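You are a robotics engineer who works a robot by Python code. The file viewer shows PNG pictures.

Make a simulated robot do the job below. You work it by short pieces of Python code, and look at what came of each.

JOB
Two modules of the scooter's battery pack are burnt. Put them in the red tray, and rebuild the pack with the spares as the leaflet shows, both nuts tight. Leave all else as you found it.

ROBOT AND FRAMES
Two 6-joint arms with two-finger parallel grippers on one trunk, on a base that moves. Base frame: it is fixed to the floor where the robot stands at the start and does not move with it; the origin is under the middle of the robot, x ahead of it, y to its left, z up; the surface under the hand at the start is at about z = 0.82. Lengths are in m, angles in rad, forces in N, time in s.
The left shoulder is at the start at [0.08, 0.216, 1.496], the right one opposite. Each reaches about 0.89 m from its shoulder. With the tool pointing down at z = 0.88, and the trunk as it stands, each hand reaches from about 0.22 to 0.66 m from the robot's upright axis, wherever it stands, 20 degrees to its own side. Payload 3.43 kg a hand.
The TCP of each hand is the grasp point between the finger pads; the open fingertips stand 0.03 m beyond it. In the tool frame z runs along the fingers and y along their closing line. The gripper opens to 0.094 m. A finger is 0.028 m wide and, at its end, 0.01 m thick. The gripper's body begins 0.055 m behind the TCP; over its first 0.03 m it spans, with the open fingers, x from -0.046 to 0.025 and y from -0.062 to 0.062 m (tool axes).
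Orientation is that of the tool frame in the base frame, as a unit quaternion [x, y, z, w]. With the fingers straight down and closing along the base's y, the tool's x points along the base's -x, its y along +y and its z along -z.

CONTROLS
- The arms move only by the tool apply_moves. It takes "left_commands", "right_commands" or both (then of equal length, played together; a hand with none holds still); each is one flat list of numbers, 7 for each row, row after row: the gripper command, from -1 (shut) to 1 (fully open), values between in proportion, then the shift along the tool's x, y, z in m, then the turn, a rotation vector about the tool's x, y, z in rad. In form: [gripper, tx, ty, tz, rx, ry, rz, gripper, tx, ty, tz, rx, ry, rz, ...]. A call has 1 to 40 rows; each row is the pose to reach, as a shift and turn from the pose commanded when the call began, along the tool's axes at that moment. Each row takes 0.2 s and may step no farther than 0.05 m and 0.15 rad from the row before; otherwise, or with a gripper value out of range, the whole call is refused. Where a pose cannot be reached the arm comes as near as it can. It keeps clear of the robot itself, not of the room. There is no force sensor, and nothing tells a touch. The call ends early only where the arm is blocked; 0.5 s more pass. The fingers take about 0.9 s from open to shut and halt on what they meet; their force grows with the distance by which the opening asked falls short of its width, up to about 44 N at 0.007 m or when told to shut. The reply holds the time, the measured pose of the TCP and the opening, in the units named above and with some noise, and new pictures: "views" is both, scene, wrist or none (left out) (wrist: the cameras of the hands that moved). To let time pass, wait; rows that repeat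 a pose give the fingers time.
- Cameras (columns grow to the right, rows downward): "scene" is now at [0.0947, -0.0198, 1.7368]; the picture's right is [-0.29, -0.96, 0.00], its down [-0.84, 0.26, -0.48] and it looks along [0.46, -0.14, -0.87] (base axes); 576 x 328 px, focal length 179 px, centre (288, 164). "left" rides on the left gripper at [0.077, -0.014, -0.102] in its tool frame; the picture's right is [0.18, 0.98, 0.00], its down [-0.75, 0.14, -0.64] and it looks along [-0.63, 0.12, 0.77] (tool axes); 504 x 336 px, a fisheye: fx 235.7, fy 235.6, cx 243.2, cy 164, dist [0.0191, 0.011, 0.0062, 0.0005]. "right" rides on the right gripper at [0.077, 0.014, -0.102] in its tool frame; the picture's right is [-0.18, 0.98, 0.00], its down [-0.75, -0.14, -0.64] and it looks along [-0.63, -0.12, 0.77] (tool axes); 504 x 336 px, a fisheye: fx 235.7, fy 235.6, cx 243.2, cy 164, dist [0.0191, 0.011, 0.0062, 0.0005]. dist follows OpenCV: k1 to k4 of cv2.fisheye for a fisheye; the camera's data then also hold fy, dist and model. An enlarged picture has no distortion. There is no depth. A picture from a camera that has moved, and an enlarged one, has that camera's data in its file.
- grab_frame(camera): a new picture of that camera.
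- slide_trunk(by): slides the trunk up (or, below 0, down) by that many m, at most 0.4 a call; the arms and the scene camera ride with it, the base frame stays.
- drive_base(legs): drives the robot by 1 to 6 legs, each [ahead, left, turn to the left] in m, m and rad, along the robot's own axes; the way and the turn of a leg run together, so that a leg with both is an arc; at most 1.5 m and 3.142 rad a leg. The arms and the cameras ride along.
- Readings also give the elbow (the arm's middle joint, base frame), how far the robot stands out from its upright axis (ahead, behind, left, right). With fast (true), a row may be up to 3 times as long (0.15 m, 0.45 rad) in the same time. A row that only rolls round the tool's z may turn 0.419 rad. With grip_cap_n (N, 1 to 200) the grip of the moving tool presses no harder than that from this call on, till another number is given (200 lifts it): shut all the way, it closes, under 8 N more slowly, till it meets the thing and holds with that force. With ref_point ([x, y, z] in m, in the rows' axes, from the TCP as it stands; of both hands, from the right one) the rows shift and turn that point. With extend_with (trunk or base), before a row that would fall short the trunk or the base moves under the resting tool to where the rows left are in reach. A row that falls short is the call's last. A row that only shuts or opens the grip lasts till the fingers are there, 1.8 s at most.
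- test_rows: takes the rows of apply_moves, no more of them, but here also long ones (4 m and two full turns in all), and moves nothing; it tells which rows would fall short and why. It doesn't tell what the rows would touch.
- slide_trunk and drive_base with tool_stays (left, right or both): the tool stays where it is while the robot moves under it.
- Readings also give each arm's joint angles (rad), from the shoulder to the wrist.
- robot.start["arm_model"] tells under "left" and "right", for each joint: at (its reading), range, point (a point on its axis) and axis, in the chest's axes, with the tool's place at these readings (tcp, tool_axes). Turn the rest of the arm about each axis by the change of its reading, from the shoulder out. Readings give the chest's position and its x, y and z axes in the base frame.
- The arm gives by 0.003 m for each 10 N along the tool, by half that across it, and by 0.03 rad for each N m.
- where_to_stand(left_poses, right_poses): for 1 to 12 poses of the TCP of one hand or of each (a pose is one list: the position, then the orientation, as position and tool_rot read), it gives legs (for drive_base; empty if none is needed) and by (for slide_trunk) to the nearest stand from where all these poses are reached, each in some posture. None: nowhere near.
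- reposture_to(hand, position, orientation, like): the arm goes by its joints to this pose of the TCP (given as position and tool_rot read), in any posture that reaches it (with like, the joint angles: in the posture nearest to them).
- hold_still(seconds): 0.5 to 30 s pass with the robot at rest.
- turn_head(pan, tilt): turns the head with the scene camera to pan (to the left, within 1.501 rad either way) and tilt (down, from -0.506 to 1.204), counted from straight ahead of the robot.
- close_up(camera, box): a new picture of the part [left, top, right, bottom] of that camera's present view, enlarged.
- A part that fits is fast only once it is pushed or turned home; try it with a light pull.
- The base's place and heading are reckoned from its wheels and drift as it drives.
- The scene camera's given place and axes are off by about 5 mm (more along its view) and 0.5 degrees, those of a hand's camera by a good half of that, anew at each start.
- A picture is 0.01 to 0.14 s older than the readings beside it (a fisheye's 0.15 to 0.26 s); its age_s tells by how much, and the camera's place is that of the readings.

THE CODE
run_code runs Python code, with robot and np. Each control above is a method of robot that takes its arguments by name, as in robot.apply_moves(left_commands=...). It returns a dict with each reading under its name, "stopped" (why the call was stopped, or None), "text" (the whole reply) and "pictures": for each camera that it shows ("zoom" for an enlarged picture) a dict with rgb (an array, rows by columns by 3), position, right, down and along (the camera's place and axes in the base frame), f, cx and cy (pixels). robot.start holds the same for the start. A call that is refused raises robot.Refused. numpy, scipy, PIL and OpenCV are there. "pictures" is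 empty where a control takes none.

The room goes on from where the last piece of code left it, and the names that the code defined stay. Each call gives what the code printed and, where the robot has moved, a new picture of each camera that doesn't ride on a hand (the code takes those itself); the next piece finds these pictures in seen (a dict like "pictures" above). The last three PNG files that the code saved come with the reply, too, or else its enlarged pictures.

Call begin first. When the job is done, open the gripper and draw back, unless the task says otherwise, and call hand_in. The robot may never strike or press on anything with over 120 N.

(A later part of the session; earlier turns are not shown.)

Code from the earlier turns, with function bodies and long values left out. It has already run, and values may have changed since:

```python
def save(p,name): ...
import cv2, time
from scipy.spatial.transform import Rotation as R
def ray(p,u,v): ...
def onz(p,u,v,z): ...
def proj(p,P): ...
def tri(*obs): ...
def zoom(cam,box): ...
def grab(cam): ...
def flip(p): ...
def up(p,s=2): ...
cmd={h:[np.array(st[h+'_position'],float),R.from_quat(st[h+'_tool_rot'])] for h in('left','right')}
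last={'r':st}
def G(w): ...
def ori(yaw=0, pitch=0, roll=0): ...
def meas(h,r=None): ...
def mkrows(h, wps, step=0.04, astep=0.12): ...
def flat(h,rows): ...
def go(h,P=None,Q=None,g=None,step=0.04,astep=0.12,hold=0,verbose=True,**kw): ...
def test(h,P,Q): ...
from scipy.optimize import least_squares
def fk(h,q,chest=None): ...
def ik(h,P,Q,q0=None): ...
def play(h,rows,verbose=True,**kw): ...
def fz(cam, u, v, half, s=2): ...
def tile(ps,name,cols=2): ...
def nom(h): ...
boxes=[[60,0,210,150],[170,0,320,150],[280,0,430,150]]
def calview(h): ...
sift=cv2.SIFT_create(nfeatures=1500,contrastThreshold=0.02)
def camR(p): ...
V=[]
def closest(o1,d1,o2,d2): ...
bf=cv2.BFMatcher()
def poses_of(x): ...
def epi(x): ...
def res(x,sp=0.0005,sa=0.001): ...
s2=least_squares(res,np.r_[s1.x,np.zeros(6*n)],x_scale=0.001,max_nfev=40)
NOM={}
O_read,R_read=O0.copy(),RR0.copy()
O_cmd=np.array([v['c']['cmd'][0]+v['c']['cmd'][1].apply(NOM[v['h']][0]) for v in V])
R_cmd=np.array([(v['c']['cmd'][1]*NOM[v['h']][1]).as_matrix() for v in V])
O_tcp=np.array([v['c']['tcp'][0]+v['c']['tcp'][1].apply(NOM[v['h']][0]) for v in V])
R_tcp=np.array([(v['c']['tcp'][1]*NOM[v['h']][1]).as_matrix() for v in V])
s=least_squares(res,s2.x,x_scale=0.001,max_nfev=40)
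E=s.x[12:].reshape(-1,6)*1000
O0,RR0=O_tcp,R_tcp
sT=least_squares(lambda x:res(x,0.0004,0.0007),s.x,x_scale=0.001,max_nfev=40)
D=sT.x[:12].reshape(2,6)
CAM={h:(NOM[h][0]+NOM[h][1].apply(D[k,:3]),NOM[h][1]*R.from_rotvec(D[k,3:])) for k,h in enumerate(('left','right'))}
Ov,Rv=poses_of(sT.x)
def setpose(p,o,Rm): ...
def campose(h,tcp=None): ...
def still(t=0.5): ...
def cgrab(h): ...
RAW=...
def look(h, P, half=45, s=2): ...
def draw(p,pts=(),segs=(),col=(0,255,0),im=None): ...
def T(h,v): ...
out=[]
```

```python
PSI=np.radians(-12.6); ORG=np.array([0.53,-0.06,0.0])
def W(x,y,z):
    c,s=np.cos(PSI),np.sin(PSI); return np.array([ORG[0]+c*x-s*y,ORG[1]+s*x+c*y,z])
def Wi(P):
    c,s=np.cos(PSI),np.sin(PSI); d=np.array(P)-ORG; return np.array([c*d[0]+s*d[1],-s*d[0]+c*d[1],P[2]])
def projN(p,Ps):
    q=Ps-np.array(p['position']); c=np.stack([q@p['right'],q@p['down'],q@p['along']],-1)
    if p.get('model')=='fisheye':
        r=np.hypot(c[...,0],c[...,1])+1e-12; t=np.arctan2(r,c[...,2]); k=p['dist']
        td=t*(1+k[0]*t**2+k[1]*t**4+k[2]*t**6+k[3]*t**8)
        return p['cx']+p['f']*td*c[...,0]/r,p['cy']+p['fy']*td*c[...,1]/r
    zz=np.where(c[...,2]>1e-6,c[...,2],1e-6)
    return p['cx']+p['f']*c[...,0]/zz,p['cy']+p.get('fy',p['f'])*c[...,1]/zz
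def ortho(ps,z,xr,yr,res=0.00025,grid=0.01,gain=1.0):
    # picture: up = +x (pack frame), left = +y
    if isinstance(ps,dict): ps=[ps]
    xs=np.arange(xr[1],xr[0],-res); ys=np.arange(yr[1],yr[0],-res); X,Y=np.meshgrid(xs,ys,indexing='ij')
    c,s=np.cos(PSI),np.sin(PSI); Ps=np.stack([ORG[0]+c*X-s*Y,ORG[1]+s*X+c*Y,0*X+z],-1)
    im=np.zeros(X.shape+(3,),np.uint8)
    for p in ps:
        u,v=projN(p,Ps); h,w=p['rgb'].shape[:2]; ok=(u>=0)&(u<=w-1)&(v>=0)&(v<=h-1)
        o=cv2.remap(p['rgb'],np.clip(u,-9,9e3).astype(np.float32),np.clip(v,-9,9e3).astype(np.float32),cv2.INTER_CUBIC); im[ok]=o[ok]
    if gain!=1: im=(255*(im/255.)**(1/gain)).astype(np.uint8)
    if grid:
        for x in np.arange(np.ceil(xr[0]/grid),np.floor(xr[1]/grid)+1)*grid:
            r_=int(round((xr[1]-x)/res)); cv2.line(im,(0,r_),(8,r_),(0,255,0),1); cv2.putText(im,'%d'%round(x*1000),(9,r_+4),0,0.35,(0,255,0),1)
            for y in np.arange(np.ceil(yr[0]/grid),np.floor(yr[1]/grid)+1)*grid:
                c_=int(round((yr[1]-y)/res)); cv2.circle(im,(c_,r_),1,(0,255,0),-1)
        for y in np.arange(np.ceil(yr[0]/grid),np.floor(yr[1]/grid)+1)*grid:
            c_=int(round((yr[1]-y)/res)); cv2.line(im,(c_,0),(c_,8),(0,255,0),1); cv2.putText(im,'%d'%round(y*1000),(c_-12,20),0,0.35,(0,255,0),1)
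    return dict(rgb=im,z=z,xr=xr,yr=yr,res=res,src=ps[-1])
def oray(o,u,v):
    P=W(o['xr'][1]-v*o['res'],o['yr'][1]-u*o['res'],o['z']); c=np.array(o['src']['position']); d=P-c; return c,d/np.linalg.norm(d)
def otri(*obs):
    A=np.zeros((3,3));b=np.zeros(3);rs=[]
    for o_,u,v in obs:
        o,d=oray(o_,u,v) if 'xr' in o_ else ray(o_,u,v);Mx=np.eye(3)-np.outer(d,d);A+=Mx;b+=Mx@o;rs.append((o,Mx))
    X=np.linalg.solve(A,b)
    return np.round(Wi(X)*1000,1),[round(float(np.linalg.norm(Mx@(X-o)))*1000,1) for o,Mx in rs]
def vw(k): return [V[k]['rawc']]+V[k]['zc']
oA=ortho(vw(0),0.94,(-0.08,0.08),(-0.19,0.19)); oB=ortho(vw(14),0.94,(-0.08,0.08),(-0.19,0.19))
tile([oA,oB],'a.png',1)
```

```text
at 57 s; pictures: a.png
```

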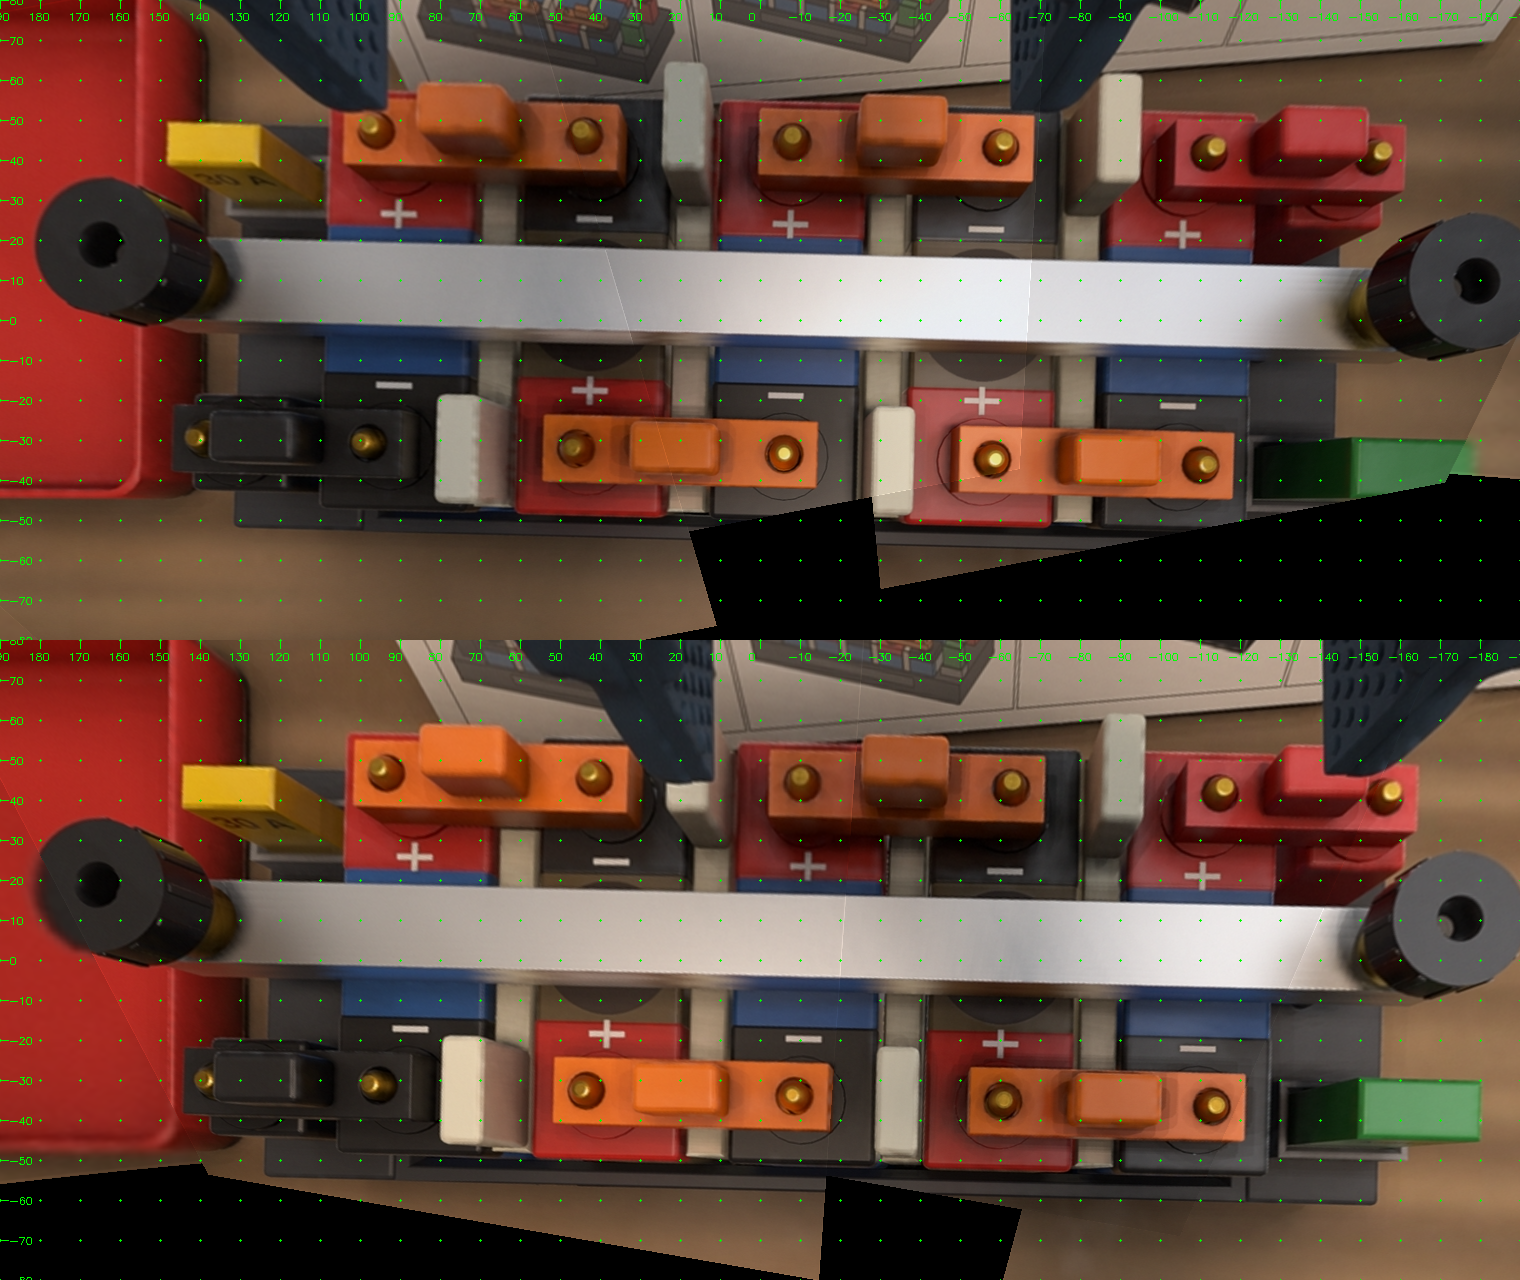

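```python
def patch(ps,C,half,n=25):
    a=np.linspace(-half,half,n); X,Y=np.meshgrid(a,a,indexing='ij'); Ps=np.stack([C[0]+X,C[1]+Y,C[2]+0*X],-1)
    for p in ps[::-1]:
        u,v=projN(p,Ps); h,w=p['rgb'].shape[:2]
        if u.min()>=0 and u.max()<=w-1 and v.min()>=0 and v.max()<=h-1:
            return cv2.remap(p['rgb'],u.astype(np.float32),v.astype(np.float32),cv2.INTER_LINEAR).astype(float)
    return None
def ncc(a,b):
    a=a-a.mean((0,1));b=b-b.mean((0,1)); return (a*b).sum()/np.sqrt((a*a).sum()*(b*b).sum()+1e-9)
def sweep(ref,o_,u,v,others,half=0.004,zr=(0.88,0.99),top=6):
    o,d=oray(o_,u,v) if 'xr' in o_ else ray(o_,u,v); zs_=np.arange(zr[0],zr[1],0.0004); sc=[]
    for z in zs_:
        C=o+d*(z-o[2])/d[2]; a=patch(ref,C,half); s=[]
        for ov in others:
            b=patch(ov,C,half)
            s.append(ncc(a,b) if b is not None else 0)
        sc.append(np.mean(sorted(s)[::-1][:top]))
    k=int(np.argmax(sc)); C=o+d*(zs_[k]-o[2])/d[2]
    return C,round(sc[k],2)
oth=[vw(k) for k in range(len(V)) if k not in(0,14)]
pts=dict(nutL=(101,245,.009),nutR=(1476,281,.009),sB1=(375,128,.003),sB2=(584,132,.003),sB3=(792,138,.003),sB4=(1004,143,.003),sB5=(1215,146,.003),sBT=(1383,151,.003),
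 sFT=(195,437,.003),sF1=(366,441,.003),sF2=(574,447,.003),sF3=(784,453,.003),sF4=(996,459,.003),sF5=(1209,464,.003),
 plus1=(398,213,.005),plus2=(590,390,.005),plus3=(790,224,.005),plus4=(982,400,.005),plus5=(1183,234,.005),
 linkcorner=(817,422,.003),linkcorner2=(817,487,.003),knob=(672,446,.012),sep1=(457,449,.014),sep3=(893,460,.014),sep2=(686,105,.013),sep4=(1120,128,.014),fuse=(214,144,.012))
PT={}
for k,(u,v,hf) in pts.items():
    C,sc=sweep(vw(0),oA,u,v,oth,hf); PT[k]=C; print(k,np.round(Wi(C)*1000,1),sc)
```

```text
nutL [ 13.8 151.6 955.6] 0.95
nutR [   5.3 -165.   956.4] 0.95
sB1 [ 53.9 102.7 927.2] 0.91
sB2 [ 53.2  47.3 926.4] 0.77
sB3 [ 51.2  -8.1 927.2] 0.82
sB4 [ 49.7 -64.4 927.6] 0.86
sB5 [  48.8 -120.1  928. ] 0.91
sBT [  47.4 -164.6  928. ] 0.87
sFT [-28.2 150.8 926.8] 0.67
sF1 [-29.3 105.3 926.8] 0.87
sF2 [-30.9  49.8 927.2] 0.75
sF3 [-32.4  -6.  926. ] 0.71
sF4 [-34.  -62.5 926.8] 0.8
sF5 [ -35.4 -118.7  927.6] 0.72
plus1 [ 37.4 104.8 910. ] 0.95
plus2 [-13.4  49.6 910.4] 0.96
plus3 [ 34.1  -7.7 910.4] 0.96
plus4 [-16.3 -62.7 910.4] 0.95
plus5 [  31.2 -120.1  910.8] 0.89
linkcorner [-23.9 -14.9 924. ] 0.94
linkcorner2 [-41.4 -14.9 923.6] 0.88
knob [-31.3  22.3 937.6] 0.63
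sep1 [-31.9  78.2 934. ] 0.94
Traceback (most recent call last):
  File "code24", line 28, in <module>
    C,sc=sweep(vw(0),oA,u,v,oth,hf); PT[k]=C; print(k,np.round(Wi(C)*1000,1),sc)
         ~~~~~^^^^^^^^^^^^^^^^^^^^^
  File "code24", line 17, in sweep
    s.append(ncc(a,b) if b is not None else 0)
             ~~~^^^^^
  File "code24", line 10, in ncc
    a=a-a.mean((0,1));b=b-b.mean((0,1)); return (a*b).sum()/np.sqrt((a*a).sum()*(b*b).sum()+1e-9)
        ^^^^^^
AttributeError: 'NoneType' object has no attribute 'mean'
at 57 s; pictures: none, as the robot has not moved
```

```python
newO=W(0.0095,-0.0070,0); ORG=newO; PSI=np.radians(-14.14); YAW=-14.14
print(ORG)
for k,C in PT.items(): print(k,np.round(Wi(C)*1000,1))
go('right',W(0.0,-0.03,1.04),ori(YAW-30,8))
go('right',W(-0.10,-0.12,1.01),ori(YAW,10)); still()
z1=look('right',W(0,-0.158,0.93),42); z2=look('right',W(-0.04,-0.07,0.91),50)
save(z1,'a.png'); save(z2,'b.png')
```

```text
[ 0.5377 -0.0689  0.    ]
nutL [  0.  158.7 955.6]
nutR [   0.  -158.1  956.4]
sB1 [ 41.4 110.8 927.2]
sB2 [ 42.2  55.5 926.4]
sB3 [ 41.8  -0.  927.2]
sB4 [ 41.8 -56.3 927.6]
sB5 [  42.3 -112.   928. ]
sBT [  42.2 -156.5  928. ]
sFT [-41.9 156.8 926.8]
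sF1 [-41.8 111.2 926.8]
sF2 [-41.9  55.7 927.2]
sF3 [-41.9  -0.1 926. ]
sF4 [-42.  -56.6 926.8]
sF5 [ -41.9 -112.9  927.6]
plus1 [ 24.9 112.5 910. ]
plus2 [-24.4  55.9 910.4]
plus3 [ 24.7  -0.1 910.4]
plus4 [-24.3 -56.4 910.4]
plus5 [  24.7 -112.5  910.8]
linkcorner [-33.2  -8.8 924. ]
linkcorner2 [-50.7  -9.3 923.6]
knob [-41.6  28.2 937.6]
sep1 [-43.6  84.  934. ]
right at [ 0.5307 -0.0978  1.04  ] err mm [0.3 0.2 0. ] ang [ 0.2 -0.2  0.2] w 0.0942 t 58.1
right at [ 0.4128 -0.1609  1.0092] err mm [ 1.3 -0.1 -0.8] ang [-0.1  0.2  0.2] w 0.0942 t 59.7
at 60 s; pictures: scene, a.png, b.png
```

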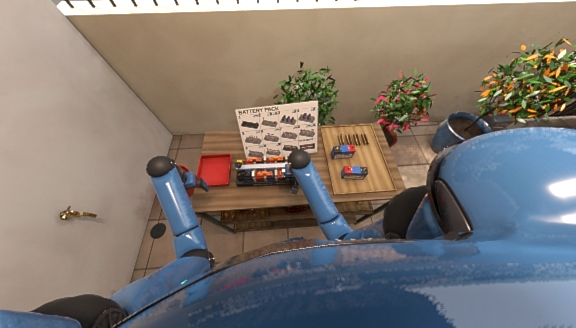

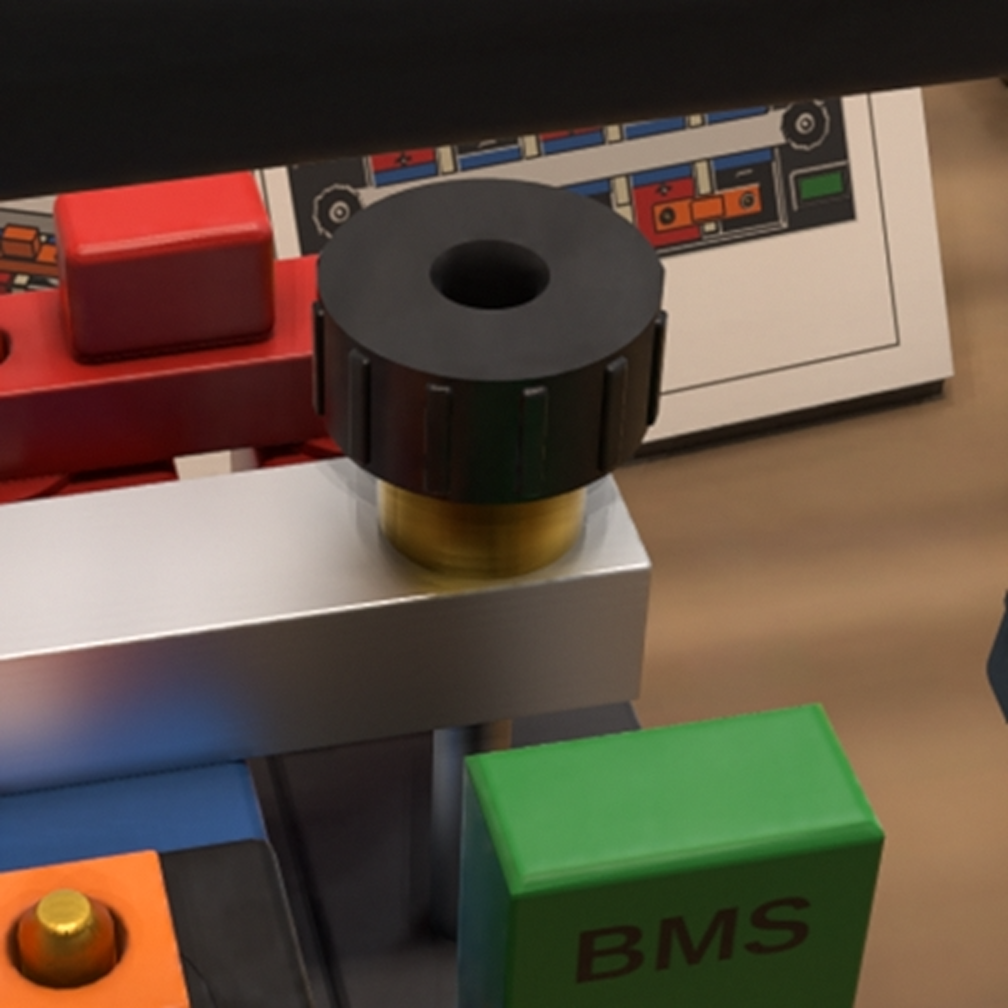

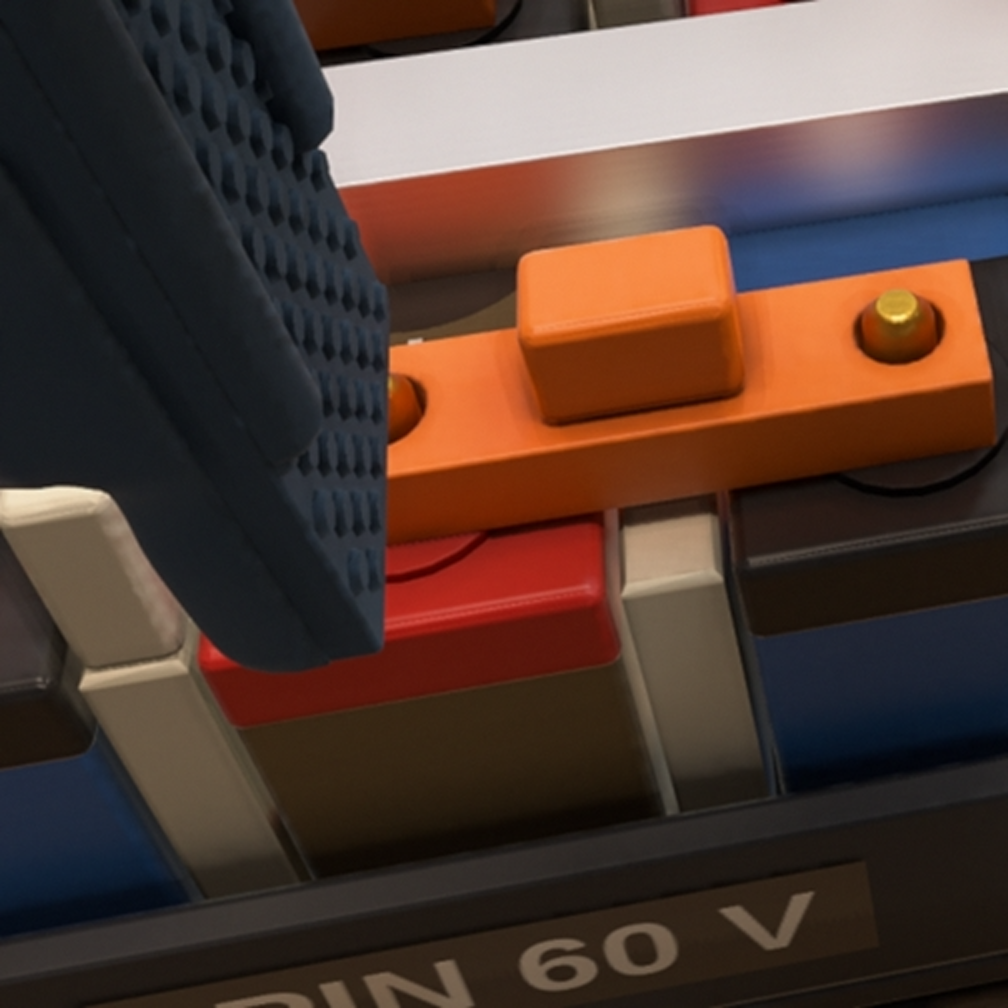

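```python
def onp(p,u,v,ax,val):
    o,d=ray(p,u,v); o2=Wi(o); d2=Wi(o+d)-o2; k='xyz'.index(ax); return np.round((o2+d2*(val/1000-o2[k])/d2[k])*1000,1)
for n_,(u,v,ax,val) in dict(nutc=(490,274,'z',956),nutc2=(490,274,'x',0),nutl=(317,275,'z',956),nutr=(665,275,'z',956),nutf=(490,381,'z',956),hole=(549,274,'z',956),headbot=(490,502,'x',-15),brassl=(381,520,'x',0),brassr=(585,520,'x',0),brassbot=(485,577,'x',-9.5),barTF=(649,567,'x',-11),barTB=(613,475,'x',11),barBF=(638,698,'x',-11),postl=(433,760,'x',0),postr=(512,730,'x',0)).items():
    print(n_,onp(z1,u,v,ax,val))
print('bms',otri((z1,820,705),(oB,1480,440)),otri((z1,884,832),(oB,1480,501)),otri((z1,467,758),(oB,1364,439)))
for n_,(u,v,ax,val) in dict(linkTF=(992,380,'z',924),linkTB=(967,260,'z',924),linkBF=(996,445,'x',-50.7),knobBFr=(744,392,'z',924),knobBFl=(548,424,'z',924),knobTFr=(733,312,'x',-49),knobTBr=(722,226,'x',-35),holel=(853,330,'z',924),holer=(944,325,'z',924),studl=(861,330,'z',924),studr=(935,330,'z',924),modTF=(605,592,'z',909.5),modTF5=(745,570,'z',909.5),sepTFl=(622,590,'z',909),sepTFr=(722,577,'z',909)).items():
    print(n_,onp(z2,u,v,ax,val))
print('sep',otri((z2,622,590),(oA,1057,522)),otri((z2,722,577),(oA,1092,523)))
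```

```text
nutc [   1.9 -157.3  956. ]
nutc2 [   0.  -156.7  957.4]
nutl [   5.1 -141.9  956. ]
nutr [  -1.6 -172.7  956. ]
nutf [ -13.4 -153.4  956. ]
hole [   0.8 -162.5  956. ]
headbot [ -15.  -153.4  943.6]
brassl [   0.  -146.9  930. ]
brassr [   0.  -167.3  926.3]
brassbot [  -9.5 -154.8  929.5]
barTF [ -11.  -170.3  929.2]
barTB [  11.  -173.6  922. ]
barBF [ -11.  -170.5  911.9]
postl [   0.  -152.7  895.8]
postr [  -0.  -161.1  898.5]
bms (array([ -29.3, -183.3,  929.2]), [3.3, 3.3]) (array([ -45.2, -183.4,  929.2]), [3.2, 3.2]) (array([ -29.8, -151.4,  930.4]), [4.3, 4.3])
linkTF [ -50.3 -119.8  924. ]
linkTB [ -32.5 -119.8  924. ]
linkBF [ -50.7 -119.8  913.2]
knobBFr [-46.6 -93.3 924. ]
knobBFl [-46.7 -72.4 924. ]
knobTFr [-49.  -93.8 939.7]
knobTBr [-35.  -93.4 937.9]
holel [ -40.3 -105.8  924. ]
holer [ -41.6 -115.8  924. ]
studl [ -40.5 -106.7  924. ]
studr [ -42.1 -114.7  924. ]
modTF [-58.7 -75.8 909.5]
modTF5 [-58.9 -90.8 909.5]
sepTFl [-58.5 -77.6 909. ]
sepTFr [-58.9 -88.3 909. ]
sep (array([-52.9, -81.4, 907.1]), [5.5, 5.5]) (array([-52.9, -92. , 906.3]), [5.3, 5.3])
at 60 s; pictures: none, as the robot has not moved
```

```python
def circ(x,y,z,r,n=48): return [W(x+r*np.cos(a),y+r*np.sin(a),z) for a in np.linspace(0,2*np.pi,n+1)]
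def rect(x,y,z,a,b): return [W(x+a*i,y+b*j,z) for i,j in((1,1),(1,-1),(-1,-1),(-1,1),(1,1))]
PITCH=0.0562
def studs():
    o=[(sx*0.042,k*PITCH) for k in(-2,-1,0,1,2) for sx in(-1,1)]+[(0.042,-0.1568),(-0.042,0.1568)]
    return o
def model():
    s=[circ(x,y,0.927,0.002) for x,y in studs()]+[circ(x,y,0.924,0.005) for x,y in studs()]
    s+=[circ(0,y,0.956,r) for y in(-0.1584,0.1584) for r in(0.0052,0.0155)]
    for k in(-2,-1,0,1,2):
        x=0.0246*(1 if k%2==0 else -1); s+=[[W(x-.005,k*PITCH,.9104),W(x+.005,k*PITCH,.9104)],[W(x,k*PITCH-.005,.9104),W(x,k*PITCH+.005,.9104)]]
    return s
print(meas('right')[0]); still(1.0); print(meas('right')[0],meas('right')[1].as_quat())
z1=look('right',W(0,-0.158,0.93),42,1.5); z2=look('right',W(-0.04,-0.07,0.91),50,1.5)
a=up(flip(V[14]['zc'][1]),1.5); b=up(flip(V[0]['zc'][1]),1.5)
tile([draw(z,segs=model()) for z in(z1,z2,a,b)],'a.png',2)
```

```text
[ 0.4114 -0.1598  1.0109]
[ 0.4106 -0.1602  1.0088] [ 0.122   0.9889 -0.012   0.084 ]
at 61 s; pictures: scene, a.png
```

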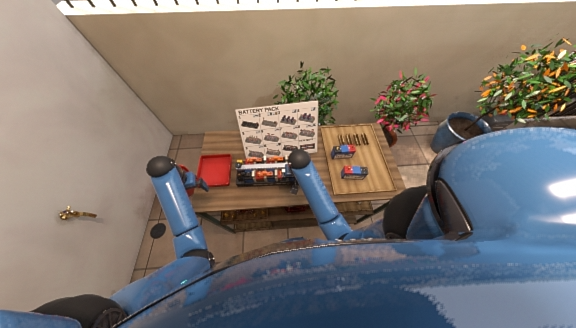

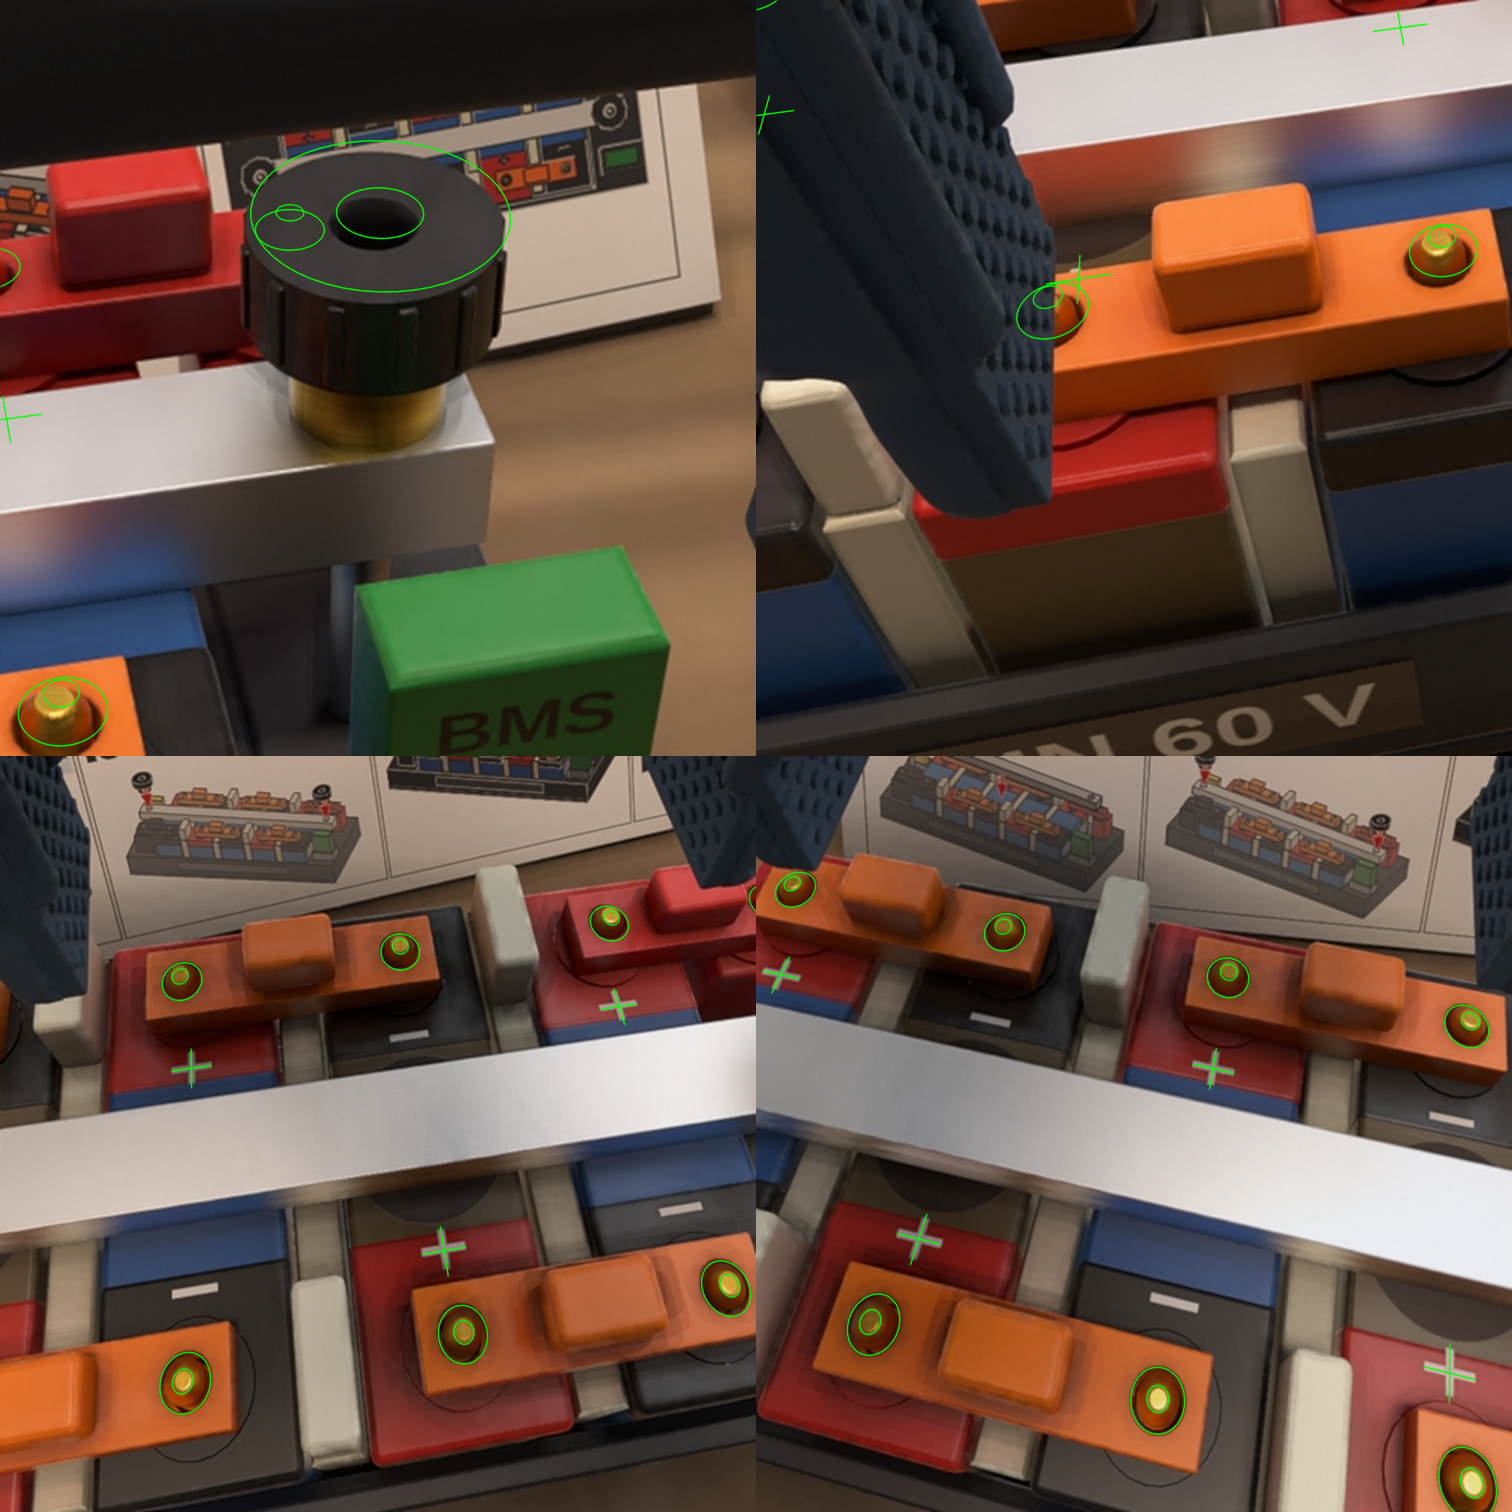

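```python
ref=None
for i in range(8):
    r=still(0.5); z=zoom('right',[200,40,290,130]); g=cv2.cvtColor(z['rgb'],cv2.COLOR_RGB2GRAY).astype(np.float32)
    if ref is None: ref=g
    sh=cv2.phaseCorrelate(ref,g)[0]
    print(r['right_position'],r['right_tool_rot'],r['right_joint angles'],r['left_position'],np.round(sh,2),z['position'])
```

```text
[0.4105, -0.1602, 1.0089] [0.122, 0.989, -0.012, 0.084] [-0.211, -0.115, 0.0, 2.058, -0.08, -1.787, 0.436] [0.4685, 0.2784, 1.0273] [0. 0.] [ 0.3246 -0.1237  1.0964]
[0.4104, -0.1602, 1.0089] [0.122, 0.989, -0.012, 0.084] [-0.211, -0.115, 0.0, 2.058, -0.08, -1.787, 0.436] [0.4685, 0.2783, 1.0273] [-0.16 -0.05] [ 0.3245 -0.1238  1.0965]
[0.4105, -0.1602, 1.0089] [0.122, 0.989, -0.012, 0.084] [-0.211, -0.115, 0.0, 2.058, -0.08, -1.787, 0.436] [0.4685, 0.2784, 1.0273] [-0.16 -0.08] [ 0.3245 -0.1238  1.0964]
[0.4105, -0.1602, 1.0089] [0.122, 0.989, -0.012, 0.084] [-0.213, -0.115, 0.0, 2.058, -0.08, -1.787, 0.436] [0.4685, 0.2784, 1.0273] [-0.19 -0.04] [ 0.3246 -0.1238  1.0964]
[0.4105, -0.1602, 1.0089] [0.122, 0.989, -0.012, 0.084] [-0.211, -0.115, 0.0, 2.058, -0.08, -1.787, 0.436] [0.4685, 0.2784, 1.0273] [-0.18 -0.08] [ 0.3246 -0.1238  1.0964]
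[0.4105, -0.1602, 1.0089] [0.122, 0.989, -0.012, 0.084] [-0.213, -0.115, 0.0, 2.058, -0.08, -1.787, 0.436] [0.4685, 0.2784, 1.0273] [-0.2 -0.1] [ 0.3246 -0.1238  1.0964]
[0.4105, -0.1602, 1.0089] [0.122, 0.989, -0.012, 0.084] [-0.211, -0.115, 0.0, 2.058, -0.08, -1.787, 0.436] [0.4685, 0.2784, 1.0273] [-0.23 -0.11] [ 0.3246 -0.1238  1.0964]
[0.4105, -0.1602, 1.0089] [0.122, 0.989, -0.012, 0.084] [-0.211, -0.115, 0.0, 2.058, -0.08, -1.787, 0.436] [0.4685, 0.2784, 1.0273] [-0.23 -0.1 ] [ 0.3246 -0.1238  1.0964]
at 65 s; pictures: scene, 203_zoom.png, 205_zoom.png, 207_zoom.png
```

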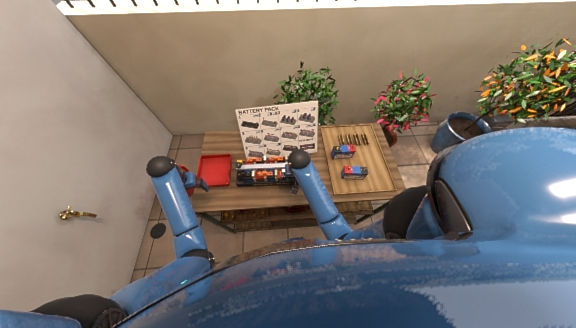

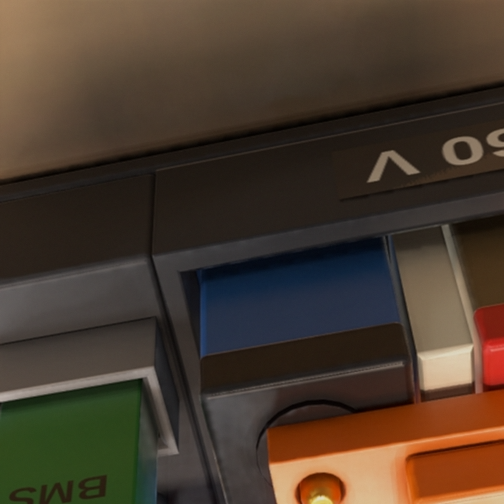

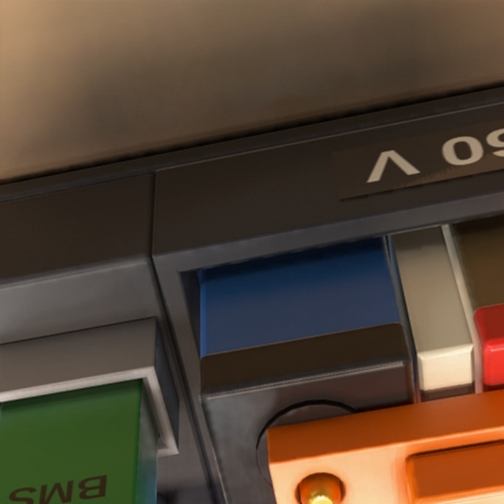

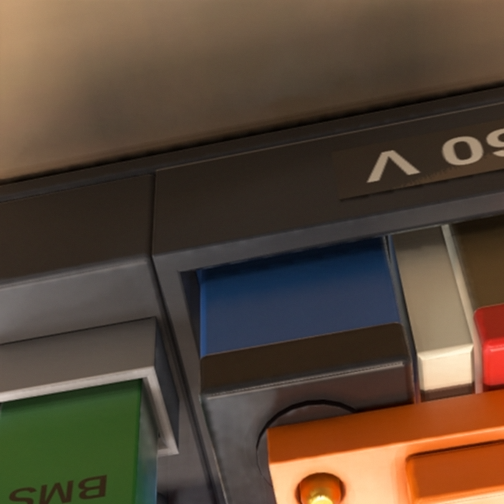

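```python
def feats(zs_):
    ds=[];rs=[]
    for z in zs_:
        g=cv2.cvtColor(z['rgb'],cv2.COLOR_RGB2GRAY); k,d=sift.detectAndCompute(g,None)
        if d is None: continue
        uv=np.array([x.pt for x in k]); sz=np.array([x.size for x in k]); ok=sz<14
        rr=np.c_[(uv[:,0]-z['cx'])/z['f'],(uv[:,1]-z['cy'])/z['f'],np.ones(len(uv))]; rr/=np.linalg.norm(rr,axis=1)[:,None]
        d=np.sqrt(d/d.sum(1,keepdims=True)); ds.append(d[ok]);rs.append(rr[ok])
    return np.vstack(ds).astype(np.float32),np.vstack(rs)
def buildmap(V,Ov,Rv):
    par={}
    def fnd(a):
        while par.setdefault(a,a)!=a: par[a]=par[par[a]]; a=par[a]
        return a
    for i in range(len(V)):
        for j in range(i+1,len(V)):
            m=bf.knnMatch(V[i]['d'],V[j]['d'],k=2); m=np.array([(a.queryIdx,a.trainIdx) for a,b in m if a.distance<0.78*b.distance])
            if len(m)<3: continue
            r1=V[i]['r'][m[:,0]]; r2=V[j]['r'][m[:,1]]
            e,t1,t2=closest(Ov[i],r1@Rv[i].T,Ov[j],r2@Rv[j].T)
            ok=(abs(e)<0.0005)&(t1>0.1)&(t2>0.1)&(t1<0.7)&(np.linalg.norm(r1-r2,axis=1)>0.02)
            for a,b in m[ok]: par[fnd((i,int(a)))]=fnd((j,int(b)))
    tr={}
    for a in list(par): tr.setdefault(fnd(a),[]).append(a)
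    Xs=[];Ds=[];TR=[]
    for t in tr.values():
        if len({i for i,_ in t})<3: continue
        A=np.zeros((3,3));b=np.zeros(3);L=[]
        for i,k in t:
            d=Rv[i]@V[i]['r'][k];Mx=np.eye(3)-np.outer(d,d);A+=Mx;b+=Mx@Ov[i];L.append((Mx,Ov[i]))
        if np.linalg.eigvalsh(A)[0]<0.03: continue
        X=np.linalg.solve(A,b)
        if max(np.linalg.norm(Mx@(X-o)) for Mx,o in L)>0.0006 or X[2]<0.78: continue
        TR.append((X,t))
    return TR
TR=buildmap(V,Ov,Rv); XW=np.array([Wi(X) for X,_ in TR]); print(len(TR),'leaflet',(XW[:,0]>0.08).sum(),'pack',((XW[:,0]<0.08)&(abs(XW[:,1])<0.2)).sum())
lf=XW[(XW[:,0]>0.08)&(abs(XW[:,1])<0.32)]
A_=np.c_[lf[:,1],lf[:,2]-0.9,np.ones(len(lf))]; c_=least_squares(lambda c:A_@c-lf[:,0],[0,0,0.1],loss='soft_l1',f_scale=0.001).x; print('leaflet plane x=',c_,np.median(abs(A_@c_-lf[:,0])),lf.min(0),lf.max(0))
```

```text
1229 leaflet 1096 pack 130
leaflet plane x= [-0.1061  0.582   0.1483] 0.0002469598364538833 [ 0.1081 -0.2582  0.8318] [0.2128 0.1421 1.006 ]
at 65 s; pictures: none, as the robot has not moved
```

```python
def packmap(TR,V):
    global MX,MD,MID
    MX=np.array([X for X,t in TR]); MD=np.array([V[i]['d'][k] for X,t in TR for i,k in t]); MID=np.array([n_ for n_,(X,t) in enumerate(TR) for _ in t])
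packmap(TR,V)
def loc(h,bx=None,verbose=True,zs_=None):
    zs_=zs_ or [zoom(h,b) for b in (bx or boxes)]; d,r=feats(zs_); P0,Q0=meas(h); o,Rm=campose(h)
    c=(MX-o)@Rm; dist=np.linalg.norm(c,axis=1); cn=c/dist[:,None]
    near=(r@cn.T)>np.cos(0.03); Dm=np.sqrt(np.maximum(0,2-2*d@MD.T)); Dm[~near[:,MID]]=9
    k=Dm.argmin(1); ok=Dm[np.arange(len(k)),k]<0.42
    X=MX[MID[k[ok]]]; rr=r[ok]
    def f(x,sg):
        tcp=(P0+x[:3],R.from_rotvec(x[3:])*Q0); o,Rm=campose(h,tcp); c=(X-o)@Rm; c/=np.linalg.norm(c,axis=1)[:,None]
        e=np.linalg.norm(c-rr,axis=1); w=np.sqrt(np.log1p((e/sg)**2))/np.maximum(e,1e-9)
        return np.r_[((c-rr)*w[:,None]).ravel()*0.5,x[:3]/0.001,x[3:]/0.0015],e
    x=np.zeros(6)
    for sg in(0.006,0.002,0.001): s=least_squares(lambda x:f(x,sg)[0],x,x_scale=0.001); x=s.x
    e=f(x,0.001)[1]; inl=e<0.002; npk=(np.array([Wi(a)[0] for a in X[inl]])<0.08).sum() if inl.any() else 0
    tcp=(P0+x[:3],R.from_rotvec(x[3:])*Q0); sd=np.sqrt(np.diag(np.linalg.inv(s.jac.T@s.jac)))[:3]
    if verbose: print('loc',h,'inl',inl.sum(),'/',len(e),'pack',npk,'pos',np.round(Wi(tcp[0])*1000,1),'vis-read',np.round(Wv(x[:3])*1000,1),'vis-cmd',np.round(Wv(tcp[0]-cmd[h][0])*1000,1),'rot-cmd',np.round(Wv((tcp[1]*cmd[h][1].inv()).as_rotvec())*1000,1),'sd',np.round(sd*1000,1))
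    if inl.sum()>=8:
        rr_=dict(last['r']); rr_[h+'_position']=list(tcp[0]); rr_[h+'_tool_rot']=list(tcp[1].as_quat()); last['r']=rr_
    return tcp,int(inl.sum())
def Wv(v): return R.from_euler('z',-PSI).apply(v)
def Vw(x,y,z): return R.from_euler('z',PSI).apply([x,y,z])
t0=time.time(); loc('right'); print(time.time()-t0)
z1=look('right',W(0,-0.158,0.93),42,1.5); z2=look('right',W(-0.04,-0.07,0.91),50,1.5)
tile([draw(z,segs=model()) for z in(z1,z2)],'a.png',2)
```

```text
loc right inl 11 / 13 pack 11 pos [-100.2 -120.4 1010. ] vis-read [ 0.8 -0.8  1.1] vis-cmd [-0.2 -0.4 -0. ] rot-cmd [-3.4  4.3  0.9] sd [0.4 0.3 0.4]
4.9964025020599365
at 65 s; pictures: a.png
```

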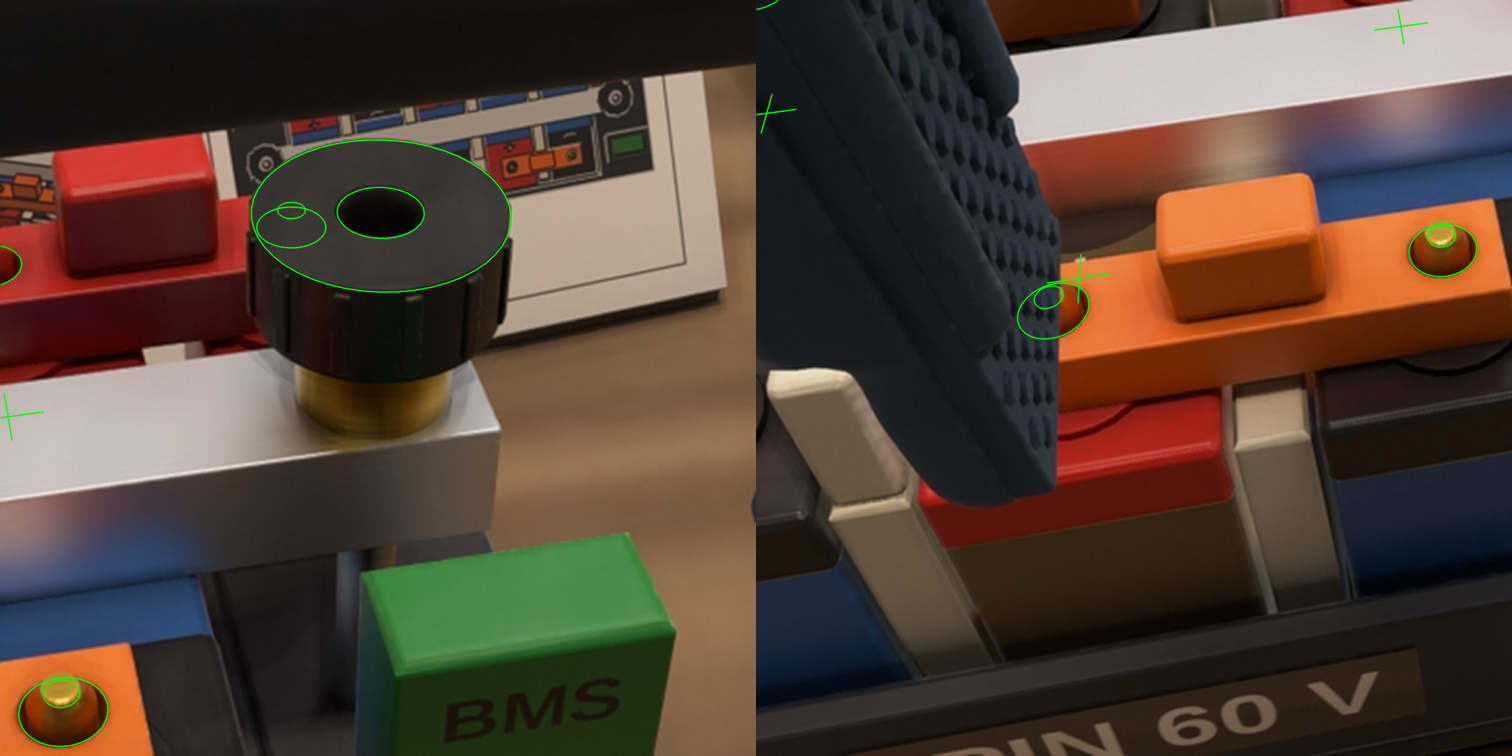

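```python
for n_,(u,v,ax,val) in dict(headbot=(382,381,'x',-15.4),brassl=(294,395,'x',1),brassr=(449,395,'x',-1),brassbot=(375,437,'x',-9.8),barTF=(499,430,'x',-11),barTB=(471,360,'x',11),barBF=(490,528,'x',-11),postl=(336,570,'x',0),postr=(396,550,'x',0),bms1=(627,534,'z',930),bms2=(675,629,'z',930),bms3=(361,573,'z',930),bms4=(398,673,'z',930)).items():
    print(n_,onp(z1,u,v,ax,val))
for n_,(u,v,ax,val) in dict(linkTB=(738,200,'z',924),knobBFr=(570,296,'z',924),knobBFl=(424,322,'z',924),knobTFr=(563,240,'x',-48),modTF=(462,445,'z',909.5),sepTFl=(481,447,'z',909),sepTFr=(552,434,'z',909)).items():
    print(n_,onp(z2,u,v,ax,val))
go('right',W(-0.02,-0.20,1.05),ori(YAW,8))
go('right',W(0.06,-0.44,1.05),ori(YAW,3)); still()
def view(h,bx=None):
    raw=cgrab(h); return [raw]+[setpose(zoom(h,b),*campose(h)) for b in (bx or boxes)]
vT1=view('right'); save(up(flip(vT1[0])),'a.png')
go('right',W(0.14,-0.46,1.05),ori(YAW-10,3)); still(); vT2=view('right'); save(up(flip(vT2[0])),'b.png')
```

```text
headbot [ -15.4 -155.2  942.8]
brassl [   1.  -148.3  928. ]
brassr [  -1.  -168.4  926.1]
brassbot [  -9.8 -156.2  928.7]
barTF [ -11.  -171.9  928.1]
barTB [  11.  -175.1  921. ]
barBF [ -11.  -172.   910.8]
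postl [   0.  -154.2  895.6]
postr [   0.  -162.7  897.8]
bms1 [ -33.6 -180.5  930. ]
bms2 [ -49.  -180.7  930. ]
bms3 [ -33.5 -148.6  930. ]
bms4 [ -49.1 -148.9  930. ]
linkTB [ -33.8 -121.4  924. ]
knobBFr [-47.2 -94.8 924. ]
knobBFl [-47.8 -74.1 924. ]
knobTFr [-48.  -95.3 936.9]
modTF [-59.1 -76.9 909.5]
sepTFl [-59.6 -79.5 909. ]
sepTFr [-59.4 -89.6 909. ]
right at [ 0.4682 -0.2584  1.0503] err mm [-1.3 -0.4  0.3] ang [ 0.2 -0.1  0.2] w 0.0942 t 66.4
right at [ 0.4866 -0.5093  1.0494] err mm [-1.8  0.9 -0.6] ang [0.2 0.2 0. ] w 0.0942 t 68.4
right at [ 0.5615 -0.548   1.0515] err mm [0.4 1.2 1.5] ang [-0.1  0.1  0.2] w 0.0942 t 70.0
at 70 s; pictures: scene, a.png, b.png
```

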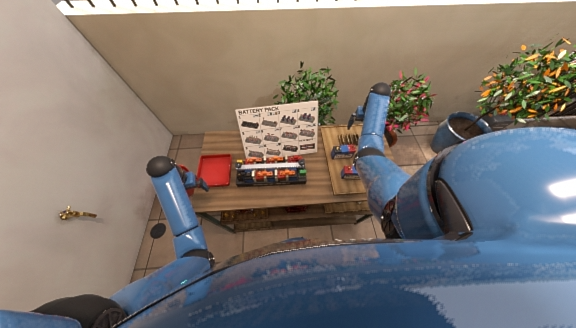

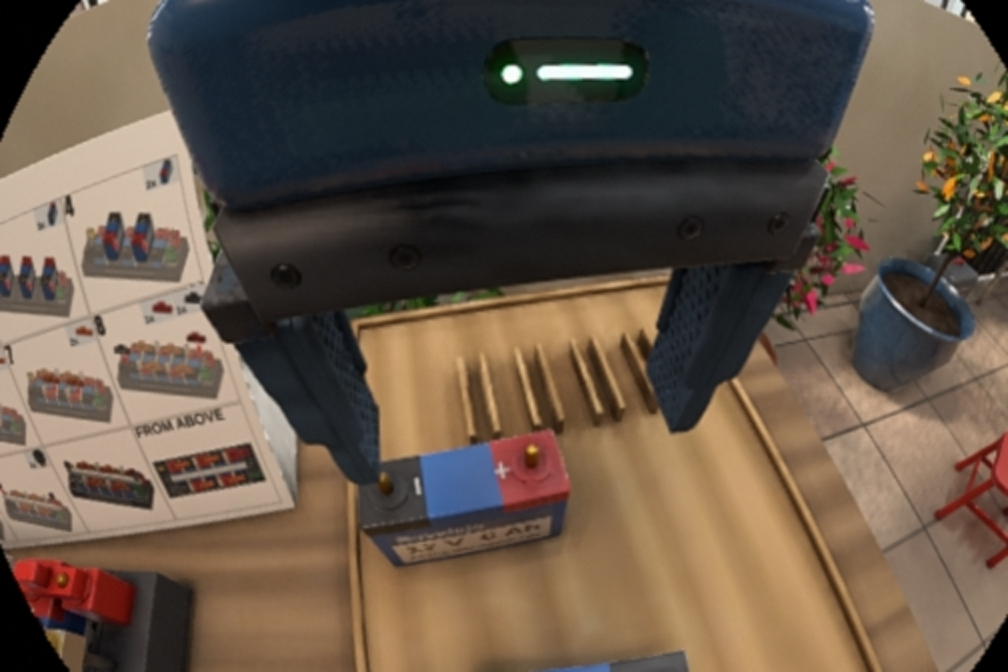

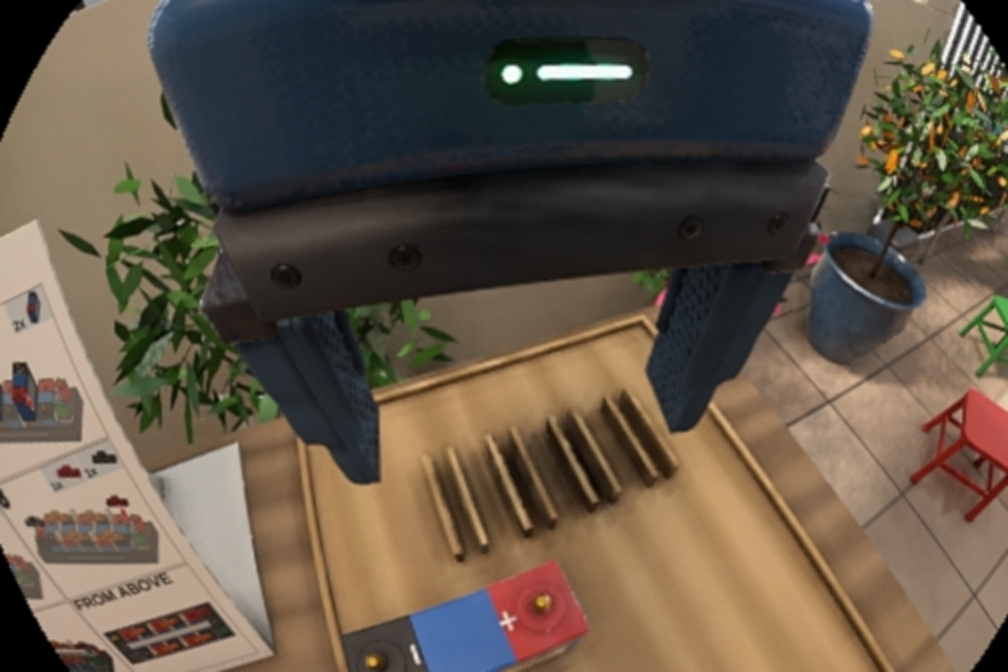

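```python
go('right',W(0.10,-0.36,1.04),ori(YAW-45,3)); still(); vT3=view('right')
go('right',W(0.0,-0.46,1.04),ori(YAW-10,6)); still(); vT4=view('right')
go('right',W(-0.06,-0.40,1.02),ori(YAW-20,8)); still(); vT5=view('right')
o1=ortho(vT2,0.85,(0.04,0.26),(-0.64,-0.30),0.0003,0.02); o2=ortho(vT4,0.90,(-0.12,0.13),(-0.64,-0.30),0.0003,0.02)
save(o1,'a.png'); save(o2,'b.png'); save(up(flip(vT5[0])),'c.png')
```

```text
right at [ 0.5458 -0.4427  1.0412] err mm [-1.  -0.3  1.2] ang [-0.  -0.3  0.1] w 0.0942 t 72.2
right at [ 0.4254 -0.515   1.0395] err mm [ 0.  -0.  -0.5] ang [ 0.2 -0.2  0.1] w 0.0942 t 74.3
right at [ 0.3808 -0.4406  1.0217] err mm [-1.   1.5  1.7] ang [-0.3 -0.1 -0.1] w 0.0942 t 75.8
at 76 s; pictures: scene, a.png, b.png, c.png
```

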